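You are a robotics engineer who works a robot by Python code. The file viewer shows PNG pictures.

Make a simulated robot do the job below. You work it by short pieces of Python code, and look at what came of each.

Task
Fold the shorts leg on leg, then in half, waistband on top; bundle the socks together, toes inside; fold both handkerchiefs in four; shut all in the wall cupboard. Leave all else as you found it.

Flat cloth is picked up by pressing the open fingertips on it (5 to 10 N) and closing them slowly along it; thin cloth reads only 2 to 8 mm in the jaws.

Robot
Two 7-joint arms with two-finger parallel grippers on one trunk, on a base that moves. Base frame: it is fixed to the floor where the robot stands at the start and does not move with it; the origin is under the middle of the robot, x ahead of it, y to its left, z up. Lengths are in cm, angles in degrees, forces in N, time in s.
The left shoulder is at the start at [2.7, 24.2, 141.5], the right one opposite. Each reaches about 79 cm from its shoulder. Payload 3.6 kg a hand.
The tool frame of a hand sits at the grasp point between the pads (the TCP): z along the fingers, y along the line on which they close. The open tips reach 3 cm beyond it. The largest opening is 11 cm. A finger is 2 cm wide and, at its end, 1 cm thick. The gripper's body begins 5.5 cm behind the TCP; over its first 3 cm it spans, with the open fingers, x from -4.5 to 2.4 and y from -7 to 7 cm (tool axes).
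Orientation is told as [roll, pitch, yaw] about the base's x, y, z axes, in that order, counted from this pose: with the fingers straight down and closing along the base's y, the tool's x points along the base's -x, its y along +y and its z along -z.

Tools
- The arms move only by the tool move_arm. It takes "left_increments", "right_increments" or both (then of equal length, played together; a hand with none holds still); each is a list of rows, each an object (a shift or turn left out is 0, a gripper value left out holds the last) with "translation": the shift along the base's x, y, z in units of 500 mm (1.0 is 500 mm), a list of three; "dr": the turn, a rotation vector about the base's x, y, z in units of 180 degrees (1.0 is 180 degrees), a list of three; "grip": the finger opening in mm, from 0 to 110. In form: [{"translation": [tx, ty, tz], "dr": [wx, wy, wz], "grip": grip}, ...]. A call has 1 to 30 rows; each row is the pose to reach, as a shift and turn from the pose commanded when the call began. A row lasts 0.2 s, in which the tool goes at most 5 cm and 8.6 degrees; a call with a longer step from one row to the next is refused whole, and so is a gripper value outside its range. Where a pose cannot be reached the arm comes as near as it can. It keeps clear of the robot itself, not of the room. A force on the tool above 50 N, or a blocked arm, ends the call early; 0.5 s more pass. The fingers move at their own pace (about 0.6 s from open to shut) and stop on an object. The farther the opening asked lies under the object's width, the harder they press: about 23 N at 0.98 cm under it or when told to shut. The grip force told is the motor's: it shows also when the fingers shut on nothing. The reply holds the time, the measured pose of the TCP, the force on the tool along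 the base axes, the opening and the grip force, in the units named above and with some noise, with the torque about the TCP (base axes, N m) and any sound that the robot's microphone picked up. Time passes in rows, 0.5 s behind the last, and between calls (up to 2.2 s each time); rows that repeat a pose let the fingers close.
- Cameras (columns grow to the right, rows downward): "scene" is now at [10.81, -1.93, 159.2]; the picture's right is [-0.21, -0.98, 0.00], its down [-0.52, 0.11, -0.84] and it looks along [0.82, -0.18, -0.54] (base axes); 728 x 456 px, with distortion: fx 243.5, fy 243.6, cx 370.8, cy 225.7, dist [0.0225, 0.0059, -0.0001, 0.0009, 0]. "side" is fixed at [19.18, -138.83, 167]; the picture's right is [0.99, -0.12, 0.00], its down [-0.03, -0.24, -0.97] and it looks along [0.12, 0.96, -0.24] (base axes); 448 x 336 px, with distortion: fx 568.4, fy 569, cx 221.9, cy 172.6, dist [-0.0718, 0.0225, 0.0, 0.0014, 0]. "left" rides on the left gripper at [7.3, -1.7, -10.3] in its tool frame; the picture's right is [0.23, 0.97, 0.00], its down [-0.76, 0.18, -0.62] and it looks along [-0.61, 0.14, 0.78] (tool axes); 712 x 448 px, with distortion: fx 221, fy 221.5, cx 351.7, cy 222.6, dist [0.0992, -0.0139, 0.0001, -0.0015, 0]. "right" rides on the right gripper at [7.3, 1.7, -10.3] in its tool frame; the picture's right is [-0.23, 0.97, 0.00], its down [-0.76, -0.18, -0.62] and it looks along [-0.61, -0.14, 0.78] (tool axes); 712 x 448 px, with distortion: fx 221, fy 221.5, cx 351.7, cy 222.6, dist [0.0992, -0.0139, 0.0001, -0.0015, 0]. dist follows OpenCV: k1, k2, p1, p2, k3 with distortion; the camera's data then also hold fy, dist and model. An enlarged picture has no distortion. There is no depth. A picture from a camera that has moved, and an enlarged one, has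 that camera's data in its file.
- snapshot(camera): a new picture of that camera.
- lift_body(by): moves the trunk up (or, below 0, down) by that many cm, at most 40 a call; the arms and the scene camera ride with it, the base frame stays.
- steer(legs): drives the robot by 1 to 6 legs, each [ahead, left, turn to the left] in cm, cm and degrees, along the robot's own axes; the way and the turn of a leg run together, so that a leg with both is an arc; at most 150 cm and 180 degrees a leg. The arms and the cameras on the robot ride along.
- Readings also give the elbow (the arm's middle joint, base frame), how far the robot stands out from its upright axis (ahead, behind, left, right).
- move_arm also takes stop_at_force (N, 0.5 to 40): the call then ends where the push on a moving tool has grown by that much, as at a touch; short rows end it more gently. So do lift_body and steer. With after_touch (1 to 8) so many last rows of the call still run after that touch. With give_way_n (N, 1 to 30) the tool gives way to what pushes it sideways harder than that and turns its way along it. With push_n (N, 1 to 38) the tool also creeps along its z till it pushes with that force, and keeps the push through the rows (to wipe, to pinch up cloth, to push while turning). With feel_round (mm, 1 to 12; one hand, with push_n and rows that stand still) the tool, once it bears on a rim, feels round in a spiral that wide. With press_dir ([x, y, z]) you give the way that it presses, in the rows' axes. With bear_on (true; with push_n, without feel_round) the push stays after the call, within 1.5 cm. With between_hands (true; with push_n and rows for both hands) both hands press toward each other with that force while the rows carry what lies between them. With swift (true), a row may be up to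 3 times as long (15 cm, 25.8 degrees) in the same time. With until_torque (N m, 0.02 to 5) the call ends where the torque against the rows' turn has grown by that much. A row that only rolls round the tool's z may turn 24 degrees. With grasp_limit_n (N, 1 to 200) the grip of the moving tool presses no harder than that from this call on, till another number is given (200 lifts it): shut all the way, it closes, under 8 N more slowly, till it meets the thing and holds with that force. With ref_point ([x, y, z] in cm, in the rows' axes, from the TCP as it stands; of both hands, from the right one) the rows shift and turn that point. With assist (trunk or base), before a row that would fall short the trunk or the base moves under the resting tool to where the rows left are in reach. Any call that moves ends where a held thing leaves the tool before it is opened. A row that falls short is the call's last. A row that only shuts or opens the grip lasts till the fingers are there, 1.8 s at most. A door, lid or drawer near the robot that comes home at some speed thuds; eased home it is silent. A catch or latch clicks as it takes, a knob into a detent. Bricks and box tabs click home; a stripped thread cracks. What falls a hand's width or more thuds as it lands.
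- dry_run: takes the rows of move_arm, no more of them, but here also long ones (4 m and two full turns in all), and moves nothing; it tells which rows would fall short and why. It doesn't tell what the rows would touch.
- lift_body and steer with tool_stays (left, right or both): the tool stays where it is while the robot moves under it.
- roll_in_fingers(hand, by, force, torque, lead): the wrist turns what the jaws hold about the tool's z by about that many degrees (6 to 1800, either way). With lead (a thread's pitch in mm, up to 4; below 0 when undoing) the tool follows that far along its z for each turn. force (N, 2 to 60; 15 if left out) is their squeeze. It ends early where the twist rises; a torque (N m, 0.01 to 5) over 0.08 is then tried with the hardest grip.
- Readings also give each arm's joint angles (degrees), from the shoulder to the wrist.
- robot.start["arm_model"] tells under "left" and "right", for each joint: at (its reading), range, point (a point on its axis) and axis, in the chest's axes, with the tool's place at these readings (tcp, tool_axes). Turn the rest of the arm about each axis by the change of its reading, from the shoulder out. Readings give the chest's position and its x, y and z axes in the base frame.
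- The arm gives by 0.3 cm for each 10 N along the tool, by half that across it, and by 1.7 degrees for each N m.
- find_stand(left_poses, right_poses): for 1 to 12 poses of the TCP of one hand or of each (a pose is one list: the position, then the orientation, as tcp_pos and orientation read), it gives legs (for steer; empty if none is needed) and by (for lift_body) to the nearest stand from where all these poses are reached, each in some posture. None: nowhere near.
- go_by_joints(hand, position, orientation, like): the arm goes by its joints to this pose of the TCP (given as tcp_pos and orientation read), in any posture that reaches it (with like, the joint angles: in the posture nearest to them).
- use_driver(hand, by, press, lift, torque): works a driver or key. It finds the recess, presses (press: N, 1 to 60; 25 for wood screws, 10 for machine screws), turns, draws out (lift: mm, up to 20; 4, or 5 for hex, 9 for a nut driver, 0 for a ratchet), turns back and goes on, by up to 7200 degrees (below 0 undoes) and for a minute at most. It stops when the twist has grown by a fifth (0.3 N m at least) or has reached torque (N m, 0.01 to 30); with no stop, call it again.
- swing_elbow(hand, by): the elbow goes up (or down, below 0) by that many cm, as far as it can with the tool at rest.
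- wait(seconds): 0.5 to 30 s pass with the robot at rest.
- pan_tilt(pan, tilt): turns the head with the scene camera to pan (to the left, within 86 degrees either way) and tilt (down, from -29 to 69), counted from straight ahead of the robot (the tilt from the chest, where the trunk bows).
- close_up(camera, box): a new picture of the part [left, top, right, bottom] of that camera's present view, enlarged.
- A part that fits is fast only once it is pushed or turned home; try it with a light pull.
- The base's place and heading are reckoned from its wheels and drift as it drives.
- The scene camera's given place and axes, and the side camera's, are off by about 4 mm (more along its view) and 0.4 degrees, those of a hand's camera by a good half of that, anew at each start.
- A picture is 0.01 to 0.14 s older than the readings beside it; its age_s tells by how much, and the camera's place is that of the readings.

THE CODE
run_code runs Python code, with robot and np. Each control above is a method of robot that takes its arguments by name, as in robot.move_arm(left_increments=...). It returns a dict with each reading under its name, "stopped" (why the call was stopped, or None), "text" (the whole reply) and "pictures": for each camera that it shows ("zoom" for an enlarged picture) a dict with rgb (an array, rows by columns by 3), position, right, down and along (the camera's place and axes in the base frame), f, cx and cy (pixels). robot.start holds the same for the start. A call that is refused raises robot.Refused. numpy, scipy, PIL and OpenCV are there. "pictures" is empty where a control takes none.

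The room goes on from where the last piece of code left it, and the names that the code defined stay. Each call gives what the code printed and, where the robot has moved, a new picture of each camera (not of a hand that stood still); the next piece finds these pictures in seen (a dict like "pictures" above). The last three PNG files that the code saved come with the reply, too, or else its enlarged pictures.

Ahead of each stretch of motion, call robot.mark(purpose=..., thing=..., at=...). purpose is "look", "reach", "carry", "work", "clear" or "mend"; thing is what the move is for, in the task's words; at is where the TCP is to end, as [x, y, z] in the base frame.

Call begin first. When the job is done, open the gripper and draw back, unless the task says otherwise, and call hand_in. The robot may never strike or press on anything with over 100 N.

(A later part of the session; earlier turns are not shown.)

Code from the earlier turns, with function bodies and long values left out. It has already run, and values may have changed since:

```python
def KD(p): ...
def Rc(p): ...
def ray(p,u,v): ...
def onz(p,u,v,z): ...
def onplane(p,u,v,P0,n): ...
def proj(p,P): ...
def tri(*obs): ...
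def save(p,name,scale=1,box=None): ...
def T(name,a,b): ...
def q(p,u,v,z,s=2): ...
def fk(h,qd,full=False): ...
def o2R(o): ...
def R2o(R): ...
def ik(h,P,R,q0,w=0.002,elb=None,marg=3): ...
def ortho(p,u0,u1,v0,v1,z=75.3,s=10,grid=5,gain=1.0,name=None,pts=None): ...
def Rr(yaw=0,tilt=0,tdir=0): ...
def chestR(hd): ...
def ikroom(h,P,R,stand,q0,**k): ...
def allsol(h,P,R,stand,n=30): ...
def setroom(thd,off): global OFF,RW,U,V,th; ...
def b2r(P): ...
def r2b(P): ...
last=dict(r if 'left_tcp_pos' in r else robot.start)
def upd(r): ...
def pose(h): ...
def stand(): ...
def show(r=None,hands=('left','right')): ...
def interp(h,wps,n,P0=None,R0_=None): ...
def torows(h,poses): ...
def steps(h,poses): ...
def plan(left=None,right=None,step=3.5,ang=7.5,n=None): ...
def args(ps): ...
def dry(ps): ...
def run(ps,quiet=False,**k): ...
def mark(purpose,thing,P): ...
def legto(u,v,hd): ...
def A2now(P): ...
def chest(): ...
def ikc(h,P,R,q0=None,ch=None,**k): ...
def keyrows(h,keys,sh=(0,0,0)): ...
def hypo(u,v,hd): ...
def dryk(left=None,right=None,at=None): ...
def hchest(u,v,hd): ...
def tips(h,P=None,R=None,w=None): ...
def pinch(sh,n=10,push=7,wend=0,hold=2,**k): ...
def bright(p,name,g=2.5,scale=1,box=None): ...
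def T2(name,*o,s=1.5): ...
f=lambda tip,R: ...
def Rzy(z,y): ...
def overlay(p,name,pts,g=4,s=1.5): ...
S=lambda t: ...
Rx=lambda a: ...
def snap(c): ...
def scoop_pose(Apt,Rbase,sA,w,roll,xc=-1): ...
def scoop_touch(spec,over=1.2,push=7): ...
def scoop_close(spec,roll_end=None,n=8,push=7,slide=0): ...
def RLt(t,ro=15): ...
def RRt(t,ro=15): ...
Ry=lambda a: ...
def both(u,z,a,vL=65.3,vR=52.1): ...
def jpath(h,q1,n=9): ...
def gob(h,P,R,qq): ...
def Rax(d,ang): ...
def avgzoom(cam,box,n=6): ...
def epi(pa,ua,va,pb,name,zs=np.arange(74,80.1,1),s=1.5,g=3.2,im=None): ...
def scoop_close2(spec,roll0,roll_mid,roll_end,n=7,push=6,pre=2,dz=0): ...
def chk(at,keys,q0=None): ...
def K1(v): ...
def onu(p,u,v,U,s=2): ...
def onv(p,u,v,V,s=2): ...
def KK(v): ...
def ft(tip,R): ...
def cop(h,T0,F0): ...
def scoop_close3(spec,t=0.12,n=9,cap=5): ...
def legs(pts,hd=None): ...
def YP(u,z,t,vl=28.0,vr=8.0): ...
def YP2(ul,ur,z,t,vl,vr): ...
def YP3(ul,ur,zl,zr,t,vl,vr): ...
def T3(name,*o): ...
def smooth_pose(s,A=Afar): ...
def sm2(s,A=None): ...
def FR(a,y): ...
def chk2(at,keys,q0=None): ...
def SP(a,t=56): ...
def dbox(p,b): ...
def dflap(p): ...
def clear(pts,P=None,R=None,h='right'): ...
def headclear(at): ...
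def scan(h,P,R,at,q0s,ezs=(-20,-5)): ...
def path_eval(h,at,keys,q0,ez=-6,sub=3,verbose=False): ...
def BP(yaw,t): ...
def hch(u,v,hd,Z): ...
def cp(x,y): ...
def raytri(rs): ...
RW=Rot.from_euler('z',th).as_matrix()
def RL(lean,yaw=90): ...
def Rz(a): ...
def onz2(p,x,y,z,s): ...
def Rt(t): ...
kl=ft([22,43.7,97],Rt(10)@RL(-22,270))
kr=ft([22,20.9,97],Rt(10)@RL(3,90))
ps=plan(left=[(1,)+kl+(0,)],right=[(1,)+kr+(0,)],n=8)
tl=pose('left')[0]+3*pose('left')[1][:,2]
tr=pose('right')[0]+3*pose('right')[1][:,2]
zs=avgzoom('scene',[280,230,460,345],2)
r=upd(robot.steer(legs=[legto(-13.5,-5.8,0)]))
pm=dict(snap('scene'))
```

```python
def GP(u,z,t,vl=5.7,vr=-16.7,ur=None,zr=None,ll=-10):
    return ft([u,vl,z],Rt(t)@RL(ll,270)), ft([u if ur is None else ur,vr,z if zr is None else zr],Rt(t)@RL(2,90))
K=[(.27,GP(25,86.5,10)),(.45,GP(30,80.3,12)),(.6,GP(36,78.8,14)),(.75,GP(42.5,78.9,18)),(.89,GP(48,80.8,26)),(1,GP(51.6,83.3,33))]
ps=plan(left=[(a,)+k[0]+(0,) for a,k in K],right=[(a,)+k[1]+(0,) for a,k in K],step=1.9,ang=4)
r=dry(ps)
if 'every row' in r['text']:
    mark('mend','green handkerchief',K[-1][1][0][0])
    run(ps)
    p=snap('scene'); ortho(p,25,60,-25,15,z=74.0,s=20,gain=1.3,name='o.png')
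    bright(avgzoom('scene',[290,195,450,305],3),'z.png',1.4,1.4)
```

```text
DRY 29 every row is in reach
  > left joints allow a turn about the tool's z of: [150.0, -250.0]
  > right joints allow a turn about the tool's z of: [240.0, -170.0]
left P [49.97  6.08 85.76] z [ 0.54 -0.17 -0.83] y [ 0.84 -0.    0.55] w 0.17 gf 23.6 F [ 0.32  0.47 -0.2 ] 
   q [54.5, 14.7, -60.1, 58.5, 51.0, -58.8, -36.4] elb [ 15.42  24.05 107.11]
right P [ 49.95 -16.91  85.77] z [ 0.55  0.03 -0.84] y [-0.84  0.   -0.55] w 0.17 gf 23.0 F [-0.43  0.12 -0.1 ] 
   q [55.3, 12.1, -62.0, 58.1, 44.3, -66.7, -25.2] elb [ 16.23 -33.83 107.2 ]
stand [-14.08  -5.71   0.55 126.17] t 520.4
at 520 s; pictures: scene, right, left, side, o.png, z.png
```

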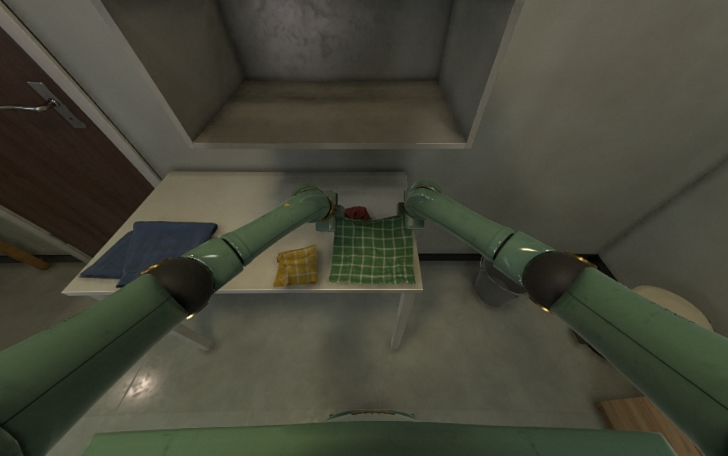

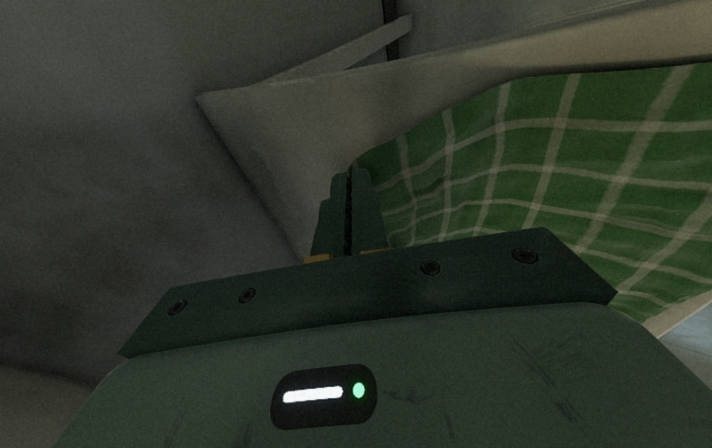

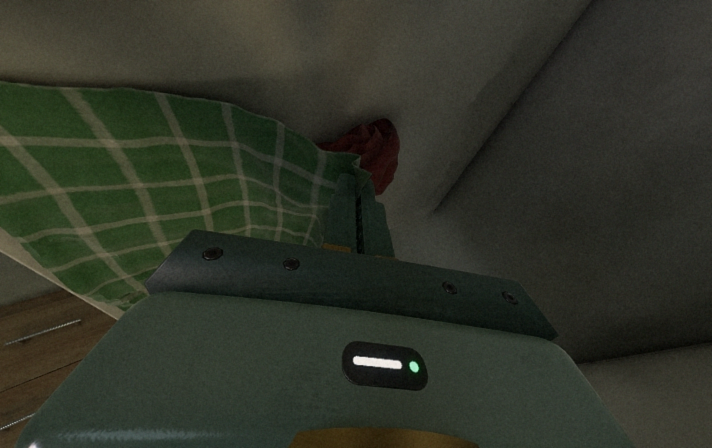

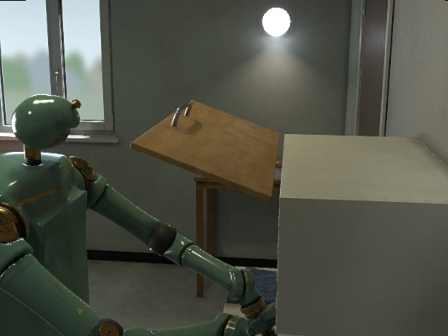

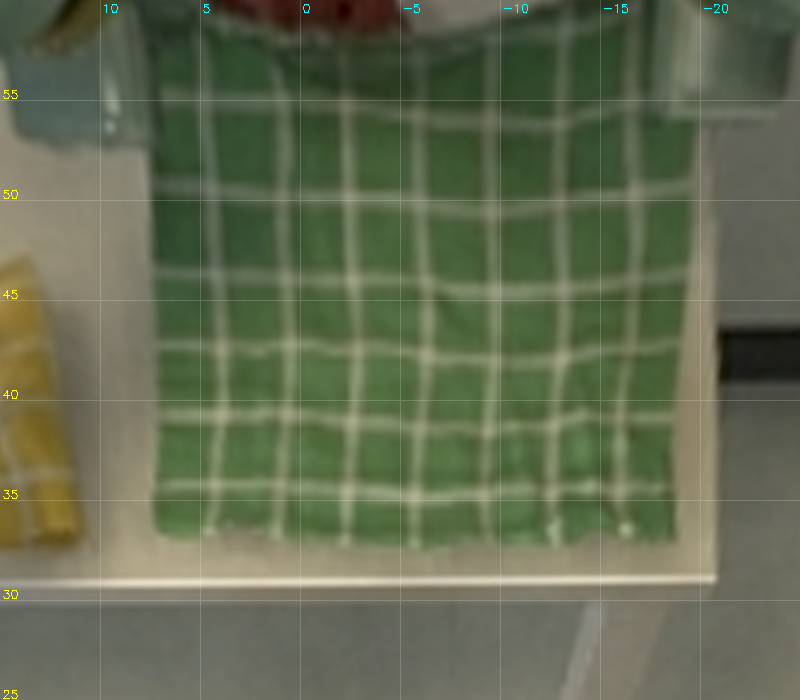

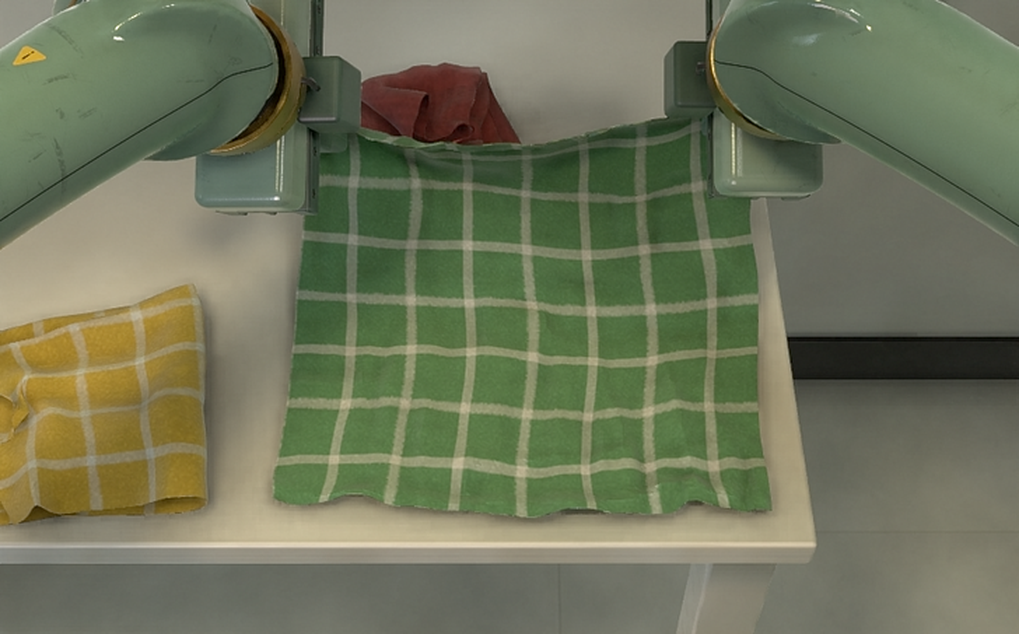

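```python
K=[(.27,GP(46,83.6,36,5.6,-16.8,46.4,83.2)),(.55,GP(41,82,42,5.5,-16.9,41.6,81.4)),(.8,GP(37.3,79,48,5.4,-17,38,78.4)),(1,GP(35.0,76.3,52,5.4,-17,35.8,75.8))]
ps=plan(left=[(a,)+k[0]+(0,) for a,k in K],right=[(a,)+k[1]+(0,) for a,k in K],step=1.6,ang=4)
kw=GP(29.5,77.5,42,5.4,-17,30,77)
dryk([k[0] for a,k in K]+[kw[0]],[k[1] for a,k in K]+[kw[1]])
r=dry(ps)
if 'every row' in r['text']:
    mark('work','green handkerchief',K[-1][1][0][0])
    run(ps)
    zl=avgzoom('left',[230,60,500,250],3); zr=avgzoom('right',[210,60,480,250],3)
    bright(zl,'zl.png',2.2,1.3); bright(zr,'zr.png',2.2,1.3)
    bright(avgzoom('scene',[310,220,440,310],3),'z.png',1.4,1.4)
```

```text
None every row is in reach
DRY 15 every row is in reach
  > left joints allow a turn about the tool's z of: [250.0, -130.0]
  > right joints allow a turn about the tool's z of: [140.0, -250.0]
left P [32.66  5.95 78.14] z [ 0.78 -0.17 -0.61] y [0.62 0.   0.79] w 0.17 gf 23.4 F [ 0.5  0.6 -0.7] 
   q [20.6, 26.9, -59.6, 91.5, -7.3, -50.7, -2.7] elb [ 0.17 30.3  98.49]
right P [ 33.34 -17.07  77.65] z [ 0.79  0.04 -0.62] y [-0.62 -0.   -0.79] w 0.17 gf 23.4 F [-0.22  0.06  0.2 ] 
   q [27.0, 25.0, -68.8, 88.4, -5.6, -65.0, 10.7] elb [  3.47 -40.56  99.1 ]
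stand [-14.08  -5.71   0.55 126.18] t 523.9
at 524 s; pictures: scene, right, left, side, zl.png, zr.png, z.png
```

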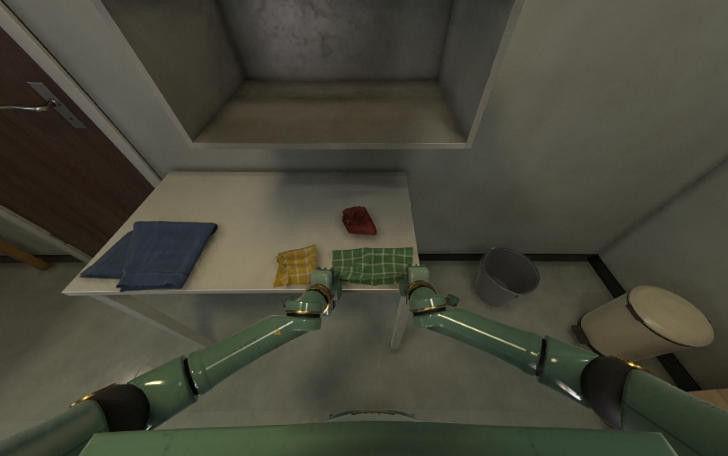

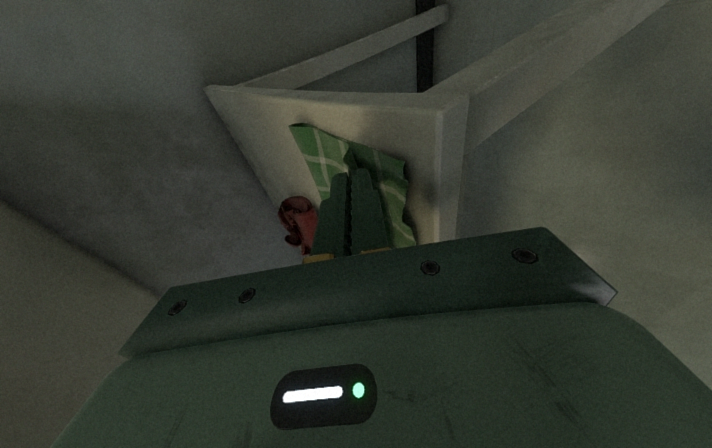

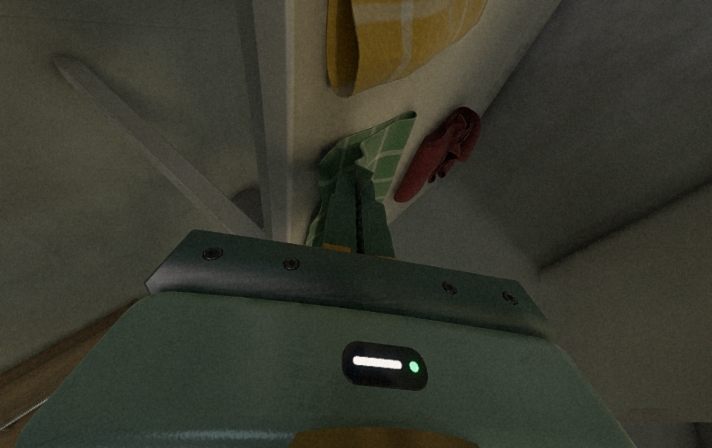

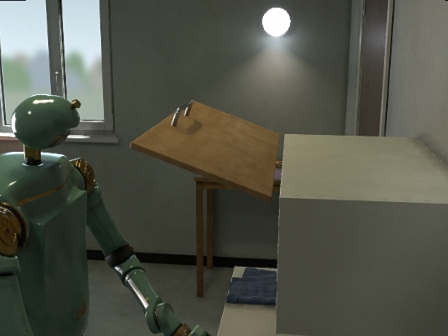

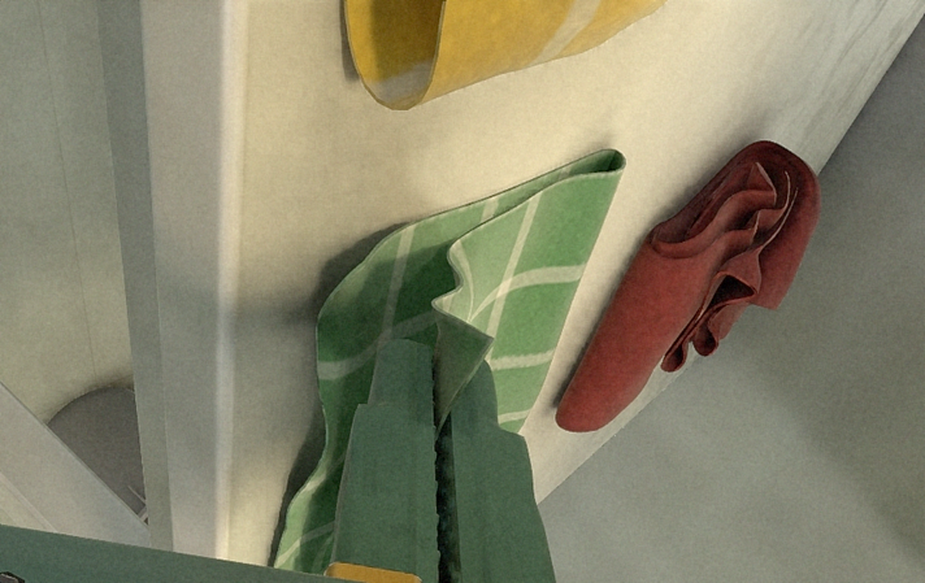

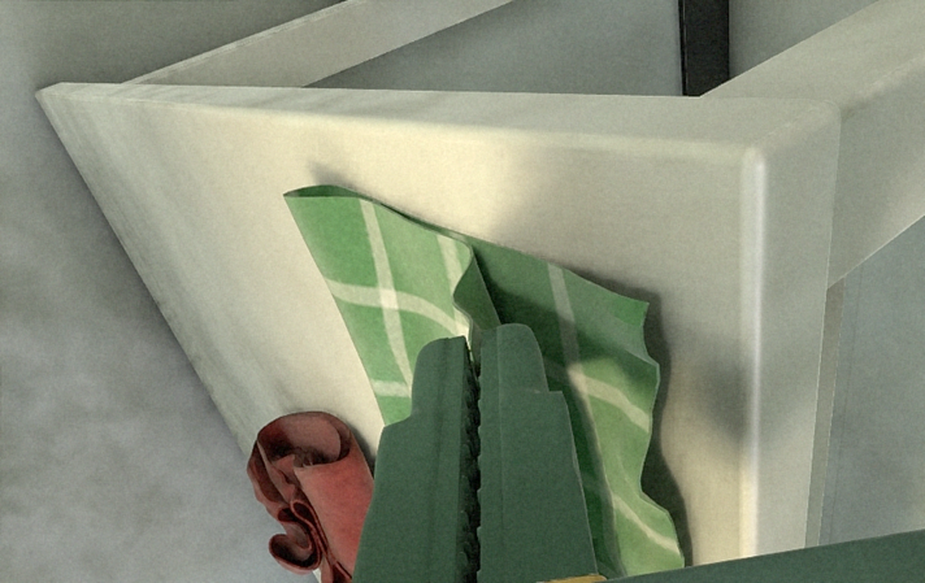

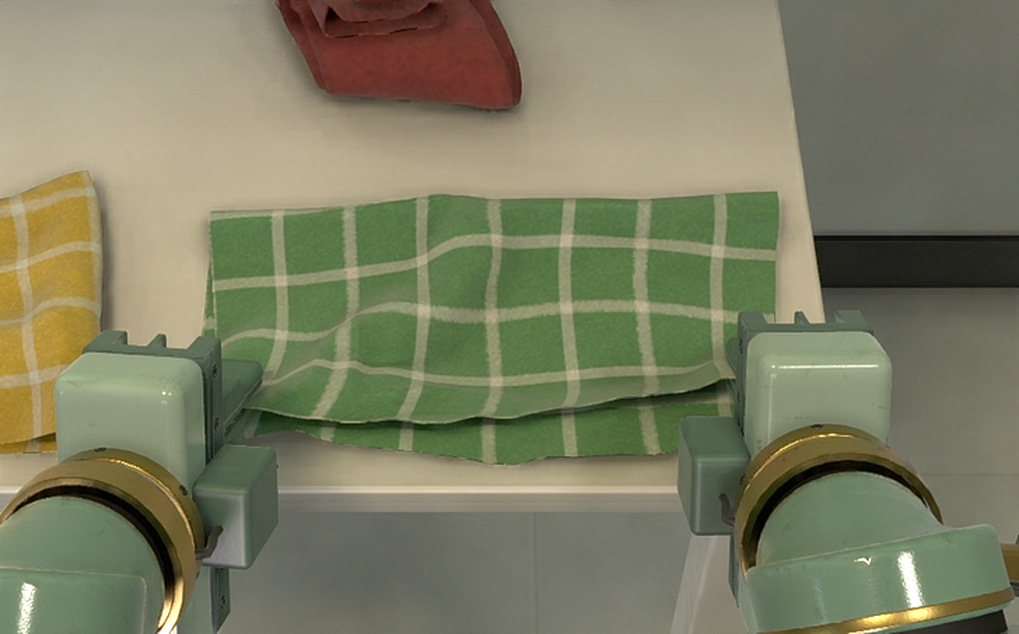

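```python
seq=[(GP(34.9,76.2,50,5.5,-17,35.2,75.7),0),(GP(34.8,76.1,48,5.5,-17,34.7,75.6),0),(GP(35.0,76.5,48,5.5,-17,34.9,76.0),13),(GP(35.0,76.5,47,5.5,-17,34.9,76.0),13),
     (GP(34.0,76.5,44,5.5,-17,33.9,76.0),13),(GP(32.9,76.5,41,5.5,-17,32.8,76.0),13),(GP(31.7,76.5,38,5.5,-17,31.6,76.0),13),(GP(30.4,76.8,35,5.7,-17.2,30.3,76.3),13),
     (GP(29.2,78,32,6.5,-18,29.1,77.5),18),(GP(28.6,80,29,8,-19.5,28.6,79.5),24),(GP(28.4,82,26,10,-21,28.6,81.5),30)]
ps={'left':[k[0]+(g,) for k,g in seq],'right':[k[1]+(g,) for k,g in seq]}
r=dry(ps)
if 'every row' in r['text']:
    mark('clear','green handkerchief',ps['left'][-1][0])
    run(ps)
    p=snap('scene'); ortho(p,25,60,-25,30,z=74.2,s=17,gain=1.3,name='o.png')
    zs=avgzoom('scene',[310,220,440,310],3); bright(zs,'z.png',1.4,1.4)
    zr=avgzoom('right',[180,80,440,260],3); bright(zr,'zr.png',2.2,1.3)
```

```text
DRY 11 every row is in reach
  > left joints allow a turn about the tool's z of: [220.0, -180.0]
  > right joints allow a turn about the tool's z of: [160.0, -220.0]
left P [27.11 10.48 84.7 ] z [ 0.44 -0.18 -0.88] y [0.9  0.   0.44] w 2.97 gf 0.1 F [ 0.32  0.47 -0.3 ] 
   q [26.1, 40.8, -55.7, 114.6, 46.2, -80.8, -9.3] elb [  1.53  37.08 103.21]
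right P [ 27.31 -21.1   84.25] z [ 0.44  0.04 -0.9 ] y [-0.9   0.   -0.44] w 3.01 gf 0.1 F [-0.37  0.34 -0.4 ] 
   q [28.4, 36.3, -59.8, 113.4, 43.8, -93.7, 0.9] elb [  3.44 -46.25 102.29]
stand [-14.09  -5.71   0.55 126.27] t 526.6
at 527 s; pictures: scene, right, left, side, o.png, z.png, zr.png
```

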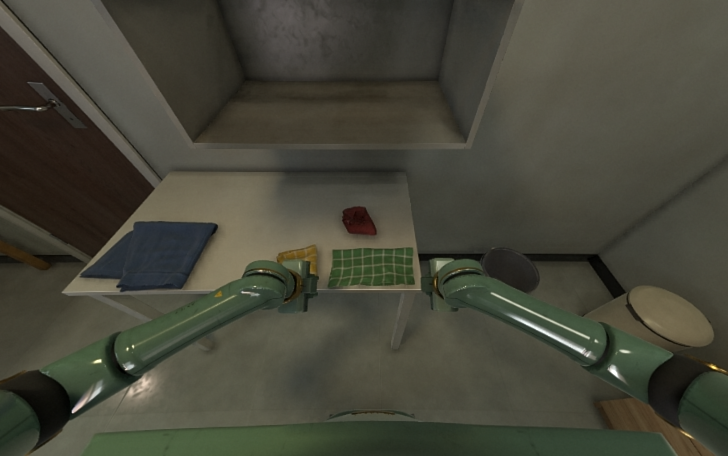

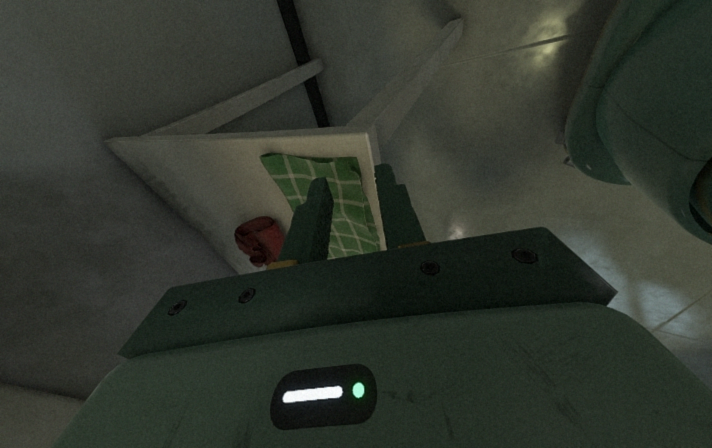

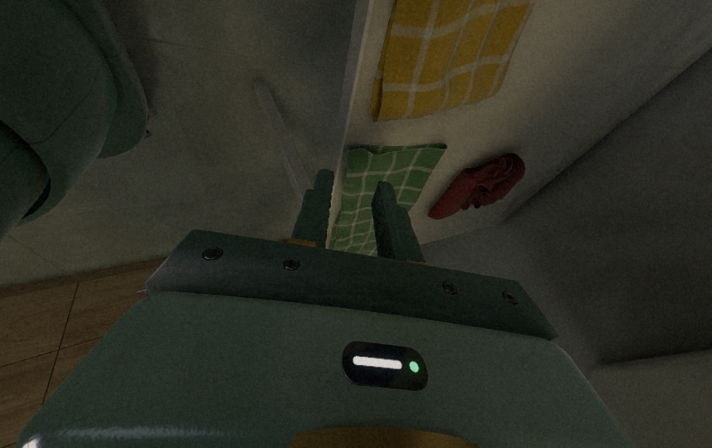

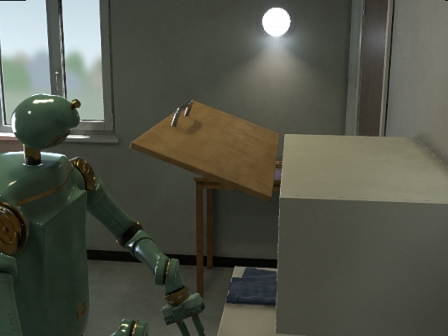

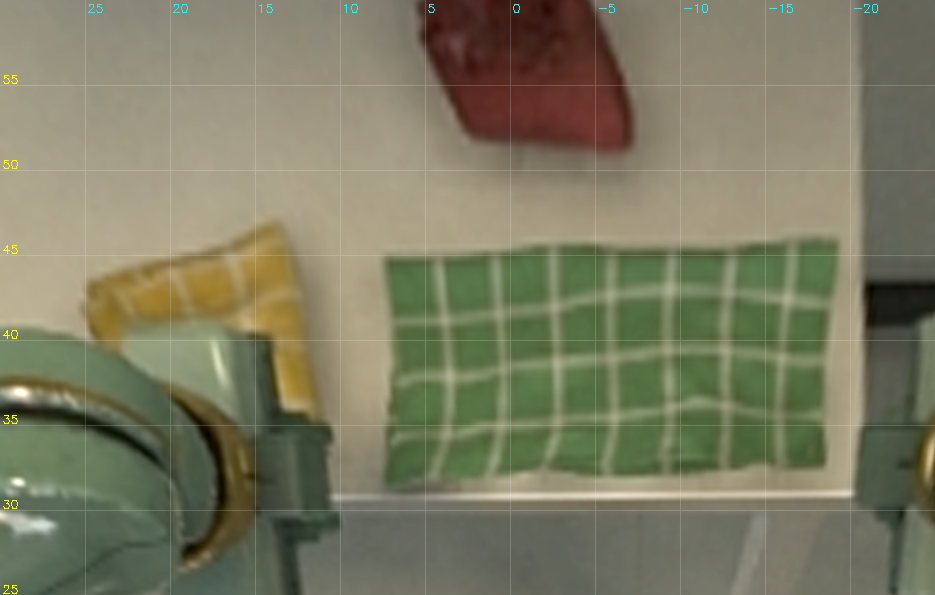

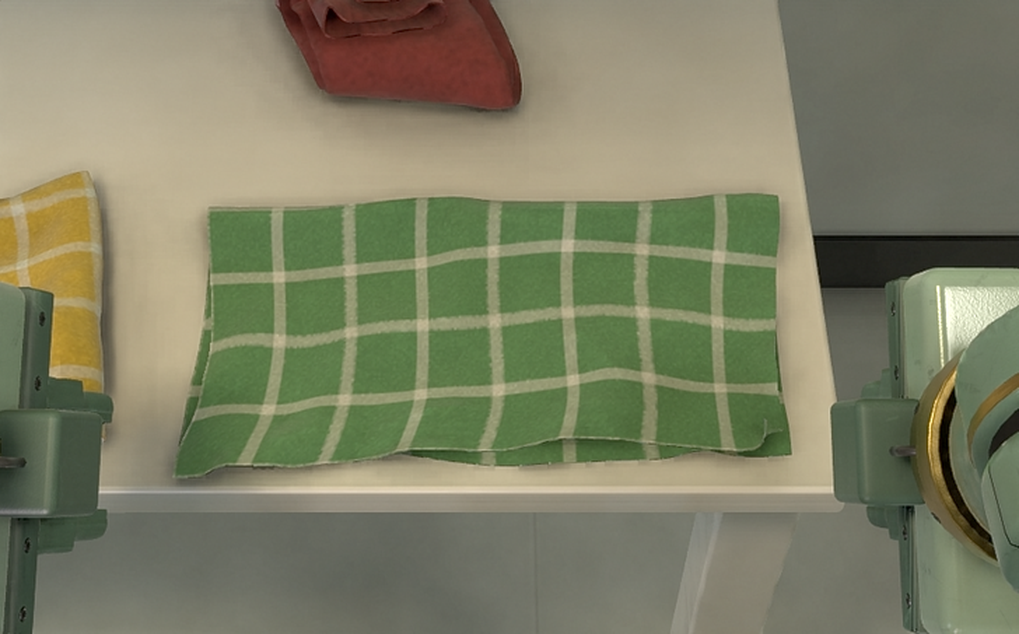

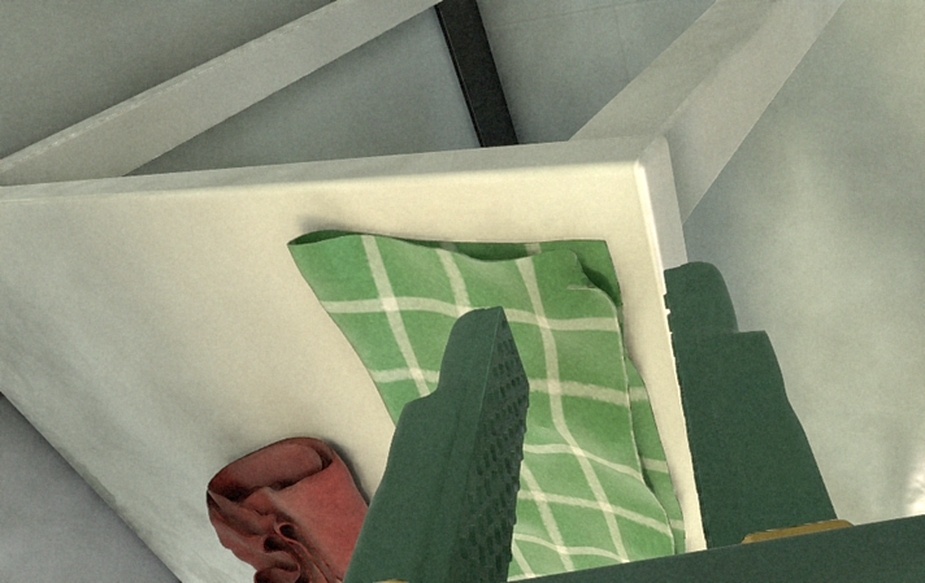

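```python
at=(-14,6,0,126.2)
kR=[ft([30,-8,83],BP(90,20)),ft([41,12,82],BP(170,0)),ft([41.8,17.7,74.5],BP(188,0)),ft([35.5,17.7,74.5],BP(180,0))]
print(path_eval('right',at,kR,last['right_joint angles'],ez=None,verbose=True)[:3])
kL=[ft([26,21,80],BP(270,50)),ft([23,19,74.2],BP(270,90)),ft([30,19,74.2],BP(270,90)),ft([27,19,82],BP(270,92)),ft([32,12,105],BP(270,90)),ft([38,9,120],BP(270,90))]
print(path_eval('left',at,kL,last['left_joint angles'],ez=None,verbose=True)[:3])
dryk(kL,None,at[:3]); dryk(None,kR,at[:3])
```

```text
[29. -8. 86.] [  34.   30.  -59.  108.   57. -106.    3.] e 0.0 elb [  6. -32. 102.] wr [ 22.  -8. 104.] d 40 (17.0, 'table21')
   [41. 12. 85.] [  71.  -20.  -89.   19.   97.  -83. -105.] e 2.0 elb [ 17.  -5. 114.] wr [ 39.  11. 105.] d 60 (4.8, 'floor18')
   [42. 18. 78.] [  64.  -20.  -90.   22.   86.  -71. -121.] e 7.9 elb [ 15.  -5. 111.] wr [35. 12. 99.] d 60 (8.9, 'table21')
   [36. 18. 78.] [  61.  -20.  -90.   28.   84.  -75. -105.] e 4.3 elb [ 15.  -5. 110.] wr [32. 14. 98.] d 60 (8.9, 'table21')
(7.9, 3, (4.8, 'floor18'))
   [24. 21. 82.] [ 13.  37. -64. 114.  -4. -79.  11.] e 0.0 elb [ -4.  46. 100.] wr [ 9. 21. 94.] d 38 (15.6, 'table22')
   [20. 19. 74.] [ 10.  19. -79.  65. -64. -91.  71.] e 0.0 elb [-6. 37. 96.] wr [ 1. 19. 74.] d 54 (15.7, 'table22')
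   [27. 19. 74.] [ 18.  16. -78.  57. -63. -84.  71.] e 0.0 elb [-1. 35. 96.] wr [ 8. 19. 74.] d 56 (8.7, 'table22')
   [24. 19. 82.] [ 14.  27. -77.  85. -59. -88.  56.] e 0.0 elb [-4. 41. 97.] wr [ 5. 19. 81.] d 48 (11.5, 'table24')
   [ 29.  12. 105.] [ 27.  23. -70. 124. -29. -95.  11.] e 0.0 elb [ 3. 39. 99.] wr [ 10.  12. 105.] d 33 (25.4, 'table24')
   [ 35.   9. 120.] [  43.    8.  -56.  125.   -5. -104.   -9.] e 0.0 elb [ 12.  32. 102.] wr [ 16.   9. 120.] d 33 (14.3, 'flap23')
(0.0, 17, (8.7, 'table22'))
(-14, 6, 0) every row is in reach
(-14, 6, 0) right hand would fall short: row 2, 3, 4 (row 2: joint 2 at its end (1 is at the shoulder); short by 1.8 cm and 6.0 degrees; the last pose is in reach with the trunk moved by -15.0 cm; with assist the robot looks for a place from which the rows are in reach)
at 527 s; pictures: scene, side
```

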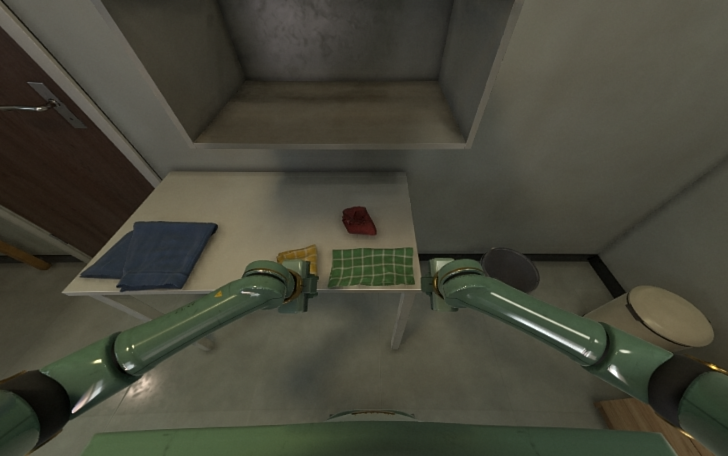

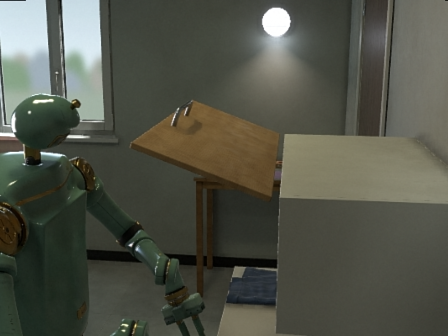

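```python
for at in ((-13,15,0,126.2),(-12,17,0,126.2)):
    kR=[ft([30,0,83],BP(90,20)),ft([41,14,82],BP(170,8)),ft([41.8,17.7,74.5],BP(188,10)),ft([35.5,17.7,74.5],BP(180,10))]
    print(path_eval('right',at,kR,last['right_joint angles'],ez=None,verbose=True)[:3])
    kL=[ft([27,26,80],BP(270,50)),ft([29.9,19,74.2],Rz(-10)@BP(270,90)),ft([28,19,82],Rz(-10)@BP(270,92)),ft([32,19,105],BP(270,90)),ft([38,18,120],BP(270,90))]
    print(path_eval('left',at,kL,last['left_joint angles'],ez=None,verbose=True)[:3])
    dryk(kL,None,at[:3]); dryk(None,kR,at[:3])
```

```text
[29.  0. 86.] [  33.   32.  -58.  111.   57. -105.    3.] e 0.0 elb [  7. -24. 102.] wr [ 22.  -0. 104.] d 39 (17.0, 'table21')
   [41. 14. 85.] [ 59.  -1. -68.  54.  71. -95. -90.] e 0.0 elb [ 18.  -6. 108.] wr [ 38.  14. 104.] d 56 (6.2, 'floor18')
   [41. 18. 77.] [  61.  -20.  -87.   14.   77.  -64. -128.] e 0.8 elb [ 16.   4. 110.] wr [37. 17. 96.] d 60 (7.9, 'table22')
   [35. 18. 77.] [ 59.  -4. -92.  52.  71. -77. -93.] e 0.0 elb [ 17.  -4. 108.] wr [32. 18. 96.] d 57 (8.0, 'table21')
(0.8, 3, (6.2, 'floor18'))
   [25. 26. 82.] [ 15.  30. -67. 111.  -3. -84.  12.] e 0.0 elb [-2. 52. 98.] wr [10. 26. 94.] d 39 (14.8, 'table22')
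   [27. 20. 74.] [ 22.   9. -88.  52. -63. -83.  71.] e 0.0 elb [ 1. 40. 96.] wr [ 8. 23. 74.] d 57 (8.5, 'table26')
   [25. 20. 82.] [ 21.  20. -87.  80. -58. -85.  54.] e 0.0 elb [ 1. 46. 97.] wr [ 6. 23. 81.] d 50 (10.0, 'table26')
   [ 29.  19. 105.] [ 28.  20. -73. 123. -28. -99.  12.] e 0.0 elb [ 5. 47. 98.] wr [ 10.  19. 105.] d 34 (25.4, 'table24')
   [ 35.  18. 120.] [  43.    8.  -57.  127.   -4. -106.   -8.] e 0.0 elb [ 13.  41. 102.] wr [ 16.  18. 120.] d 32 (14.3, 'flap23')
(0.0, 16, (8.5, 'table26'))
(-13, 15, 0) every row is in reach
(-13, 15, 0) right hand would fall short: row 3 (row 3: the arm is stretched; short by 0.9 cm and 2.0 degrees; another posture of the arm reaches the last pose; with assist the robot looks for a place from which the rows are in reach)
   [29.  0. 86.] [  32.   36.  -58.  114.   57. -104.    3.] e 0.0 elb [  7. -24. 103.] wr [ 22.  -0. 104.] d 38 (17.0, 'table21')
   [41. 14. 85.] [ 57.   4. -68.  62.  72. -97. -88.] e 0.0 elb [ 19.  -7. 108.] wr [ 38.  14. 104.] d 54 (6.2, 'floor18')
   [41. 18. 77.] [  57.  -12.  -74.   30.   64.  -73. -121.] e 0.0 elb [ 17.   1. 108.] wr [38. 18. 96.] d 59 (7.9, 'table22')
   [35. 18. 77.] [ 50.   0. -76.  60.  61. -86. -94.] e 0.0 elb [ 16.  -5. 104.] wr [32. 18. 96.] d 55 (8.0, 'table21')
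(0.0, 11, (6.2, 'floor18'))
   [25. 26. 82.] [ 15.  27. -69. 111.  -4. -87.  13.] e 0.0 elb [-1. 53. 98.] wr [10. 26. 94.] d 39 (14.8, 'table22')
   [27. 20. 74.] [ 21.   6. -90.  50. -61. -85.  71.] e 0.0 elb [ 2. 41. 96.] wr [ 8. 23. 74.] d 57 (8.5, 'table26')
   [25. 20. 82.] [ 21.  17. -90.  79. -56. -88.  54.] e 0.0 elb [ 2. 47. 97.] wr [ 6. 23. 81.] d 50 (10.0, 'table26')
   [ 29.  19. 105.] [  28.   16.  -75.  121.  -29. -102.   12.] e 0.0 elb [ 6. 47. 98.] wr [ 10.  19. 105.] d 35 (25.4, 'table24')
   [ 35.  18. 120.] [  42.    4.  -59.  126.   -6. -108.   -8.] e 0.0 elb [ 13.  41. 102.] wr [ 16.  18. 120.] d 33 (14.3, 'flap23')
(0.0, 18, (8.5, 'table26'))
(-12, 17, 0) left hand would fall short: row 5 (row 5: the arm would meet the robot's body; short by 16.2 cm and 0.0 degrees; another posture of the arm reaches the last pose; with assist the robot looks for a place from which the rows are in reach)
(-12, 17, 0) every row is in reach
at 527 s; pictures: scene, side
```

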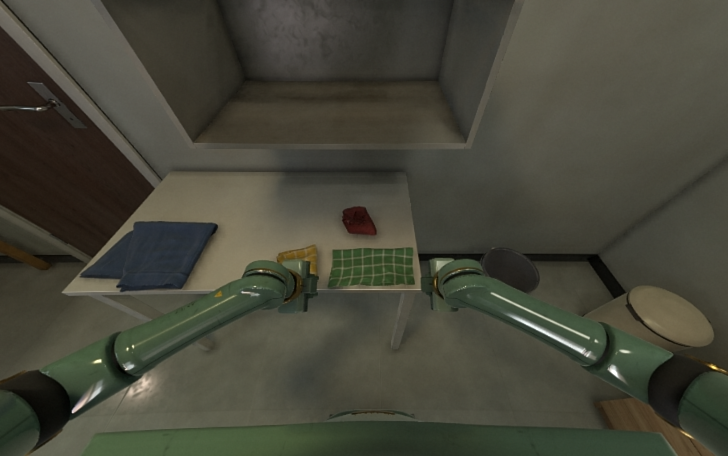

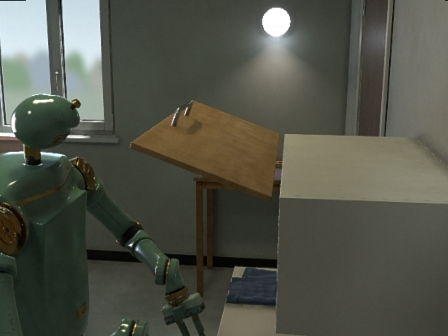

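```python
mark('reach','yellow handkerchief',[41.5,17.7,77.5])
r=upd(robot.steer(legs=[legto(-12,18,0)])); show(r)
pm=dict(snap('scene')); pm['rgb']=np.mean([np.asarray(snap('scene')['rgb']).astype(float) for _ in range(3)],0)
ortho(pm,24,52,0,35,z=74.2,s=24,gain=1.3,name='o.png')
zr=avgzoom('right',[250,30,620,260],3); bright(zr,'zr.png',2.2,1.3)
```

```text
left P [29.24 34.14 84.66] z [ 0.43 -0.18 -0.88] y [ 0.9  -0.01  0.44] w 2.97 gf 0.0 F [ 0.16  0.74 -0.4 ] 
   q [26.0, 40.8, -55.8, 114.6, 46.1, -80.7, -9.3] elb [  3.79  60.82 103.22]
right P [29.12  2.47 84.25] z [ 0.44  0.03 -0.9 ] y [-0.9   0.01 -0.44] w 3.01 gf 0.0 F [-0.28 -0.15 -0.3 ] 
   q [28.4, 36.3, -59.8, 113.4, 43.7, -93.7, 1.0] elb [  5.01 -22.54 102.19]
stand [-12.03  18.18  -0.05 126.27] t 528.8
at 529 s; pictures: scene, right, left, side, o.png, zr.png
```

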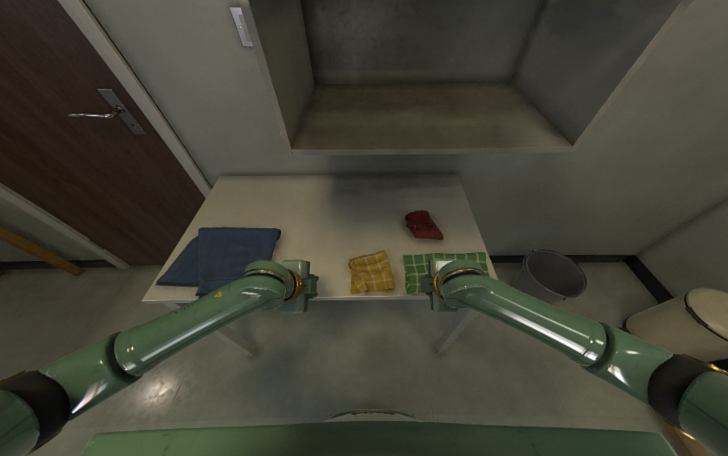

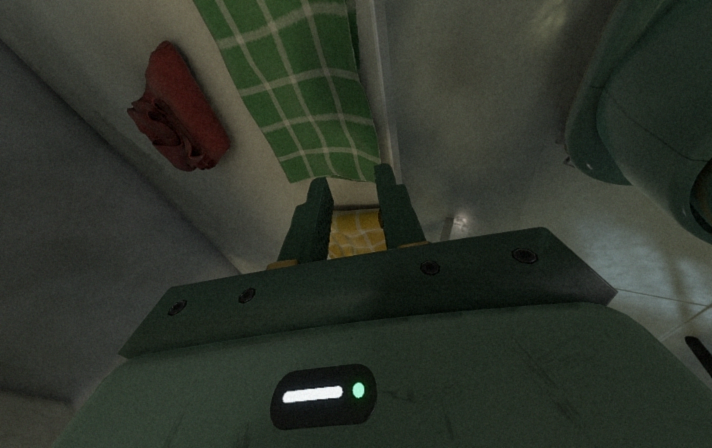

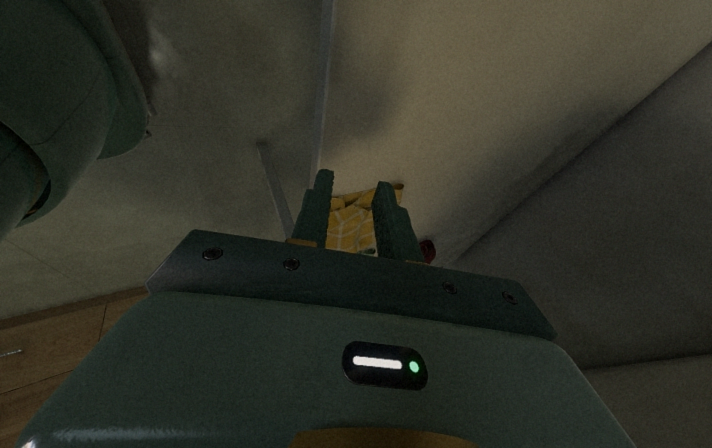

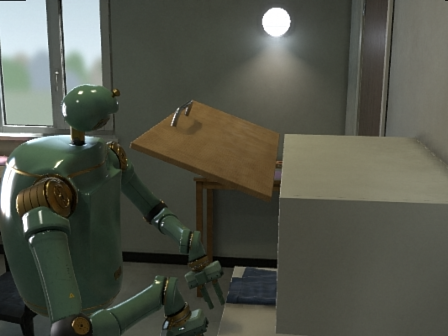

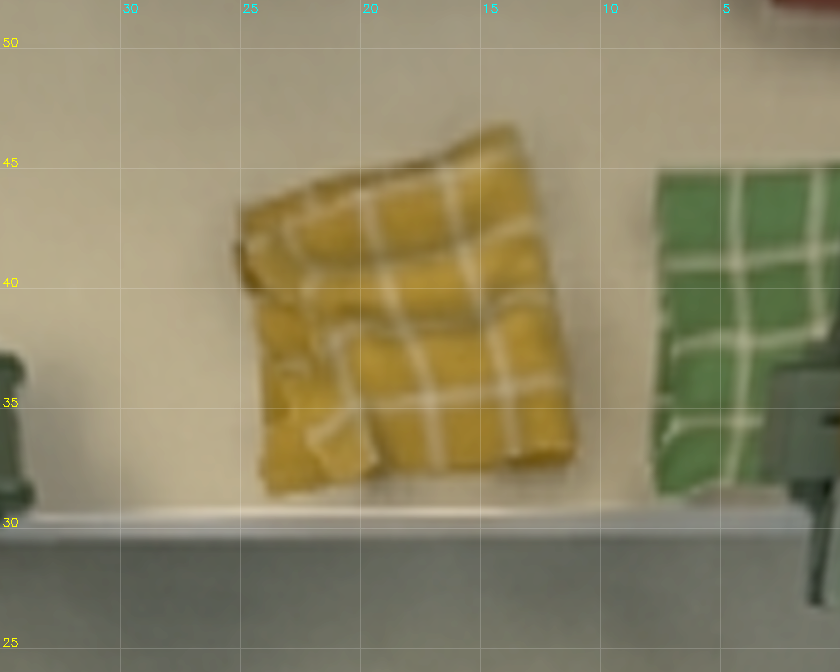

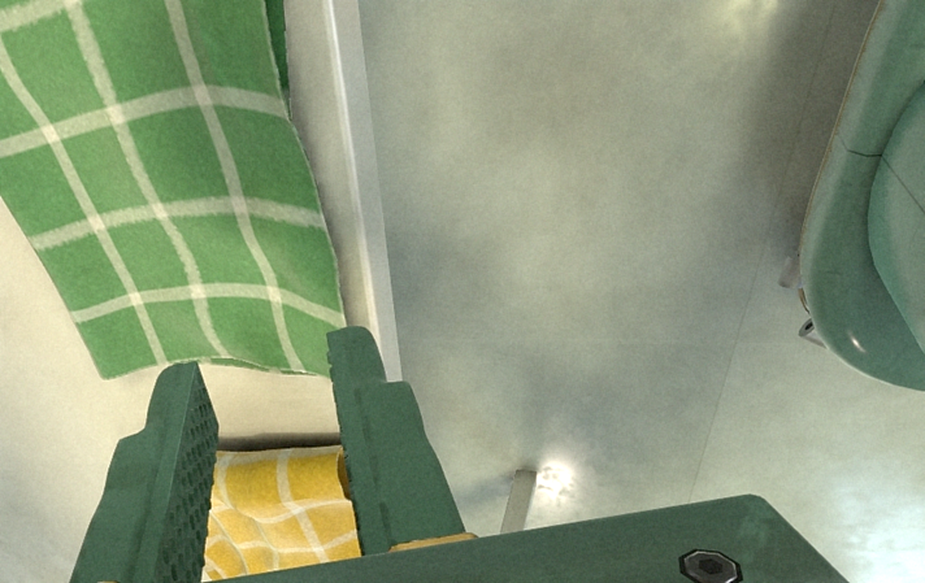

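```python
RLh=Rz(-8)@BP(270,90)
kl=ft([29.2,19.4,74.1],RLh)
Rp=Rz(10)@BP(180,14); kr=ft([41.3,18.3,78.8],Rp)
ps=plan(left=[(.5,)+ft([27,27,78],Rz(-4)@BP(270,60))+(60,),(.85,)+ft([27.5,20.8,74.4],Rz(-8)@BP(270,86))+(80,),(1,)+kl+(80,)],
        right=[(.5,)+ft([36,9,83],BP(140,18))+(50,),(1,)+kr+(50,)],step=2.6,ang=7)
r=dry(ps)
if 'every row' in r['text']:
    mark('reach','yellow handkerchief',kl[0])
    run(ps)
    T0=np.array(last['right_torque'])@RW; F0=np.array(last['right_ft_force'])@RW
    zl=avgzoom('left',[200,40,540,270],3); overlay(zl,'zl.png',[[30.4,19.4,74],[30.4,26,74],[30.4,14,74],[30.4,19.4,71.5]],g=2.0,s=1.4)
    zr=avgzoom('right',[200,60,520,260],3); bright(zr,'zr.png',2.2,1.3)
```

```text
DRY 18 every row is in reach
  > left joints allow a turn about the tool's z of: [250.0, -100.0]
  > right joints allow a turn about the tool's z of: [270.0, -60.0]
left P [26.17 19.71 74.13] z [ 0.99 -0.14 -0.  ] y [0. 0. 1.] w 8.12 gf 0.0 F [ 0.67  0.74 -0.6 ] 
   q [14.2, 1.5, -75.1, 47.0, -77.0, -79.3, 68.6] elb [-1.01 40.23 95.41]
right P [40.6  18.12 81.76] z [ 0.24  0.04 -0.97] y [ 0.17 -0.98 -0.  ] w 5.0 gf 0.0 F [-0.29 -0.06  0.1 ] 
   q [57.7, 2.1, -78.0, 58.2, 65.6, -81.7, -107.9] elb [ 18.42  -4.4  107.6 ]
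stand [-12.04  18.18  -0.05 126.26] t 533.0
at 533 s; pictures: scene, right, left, side, zl.png, zr.png
```

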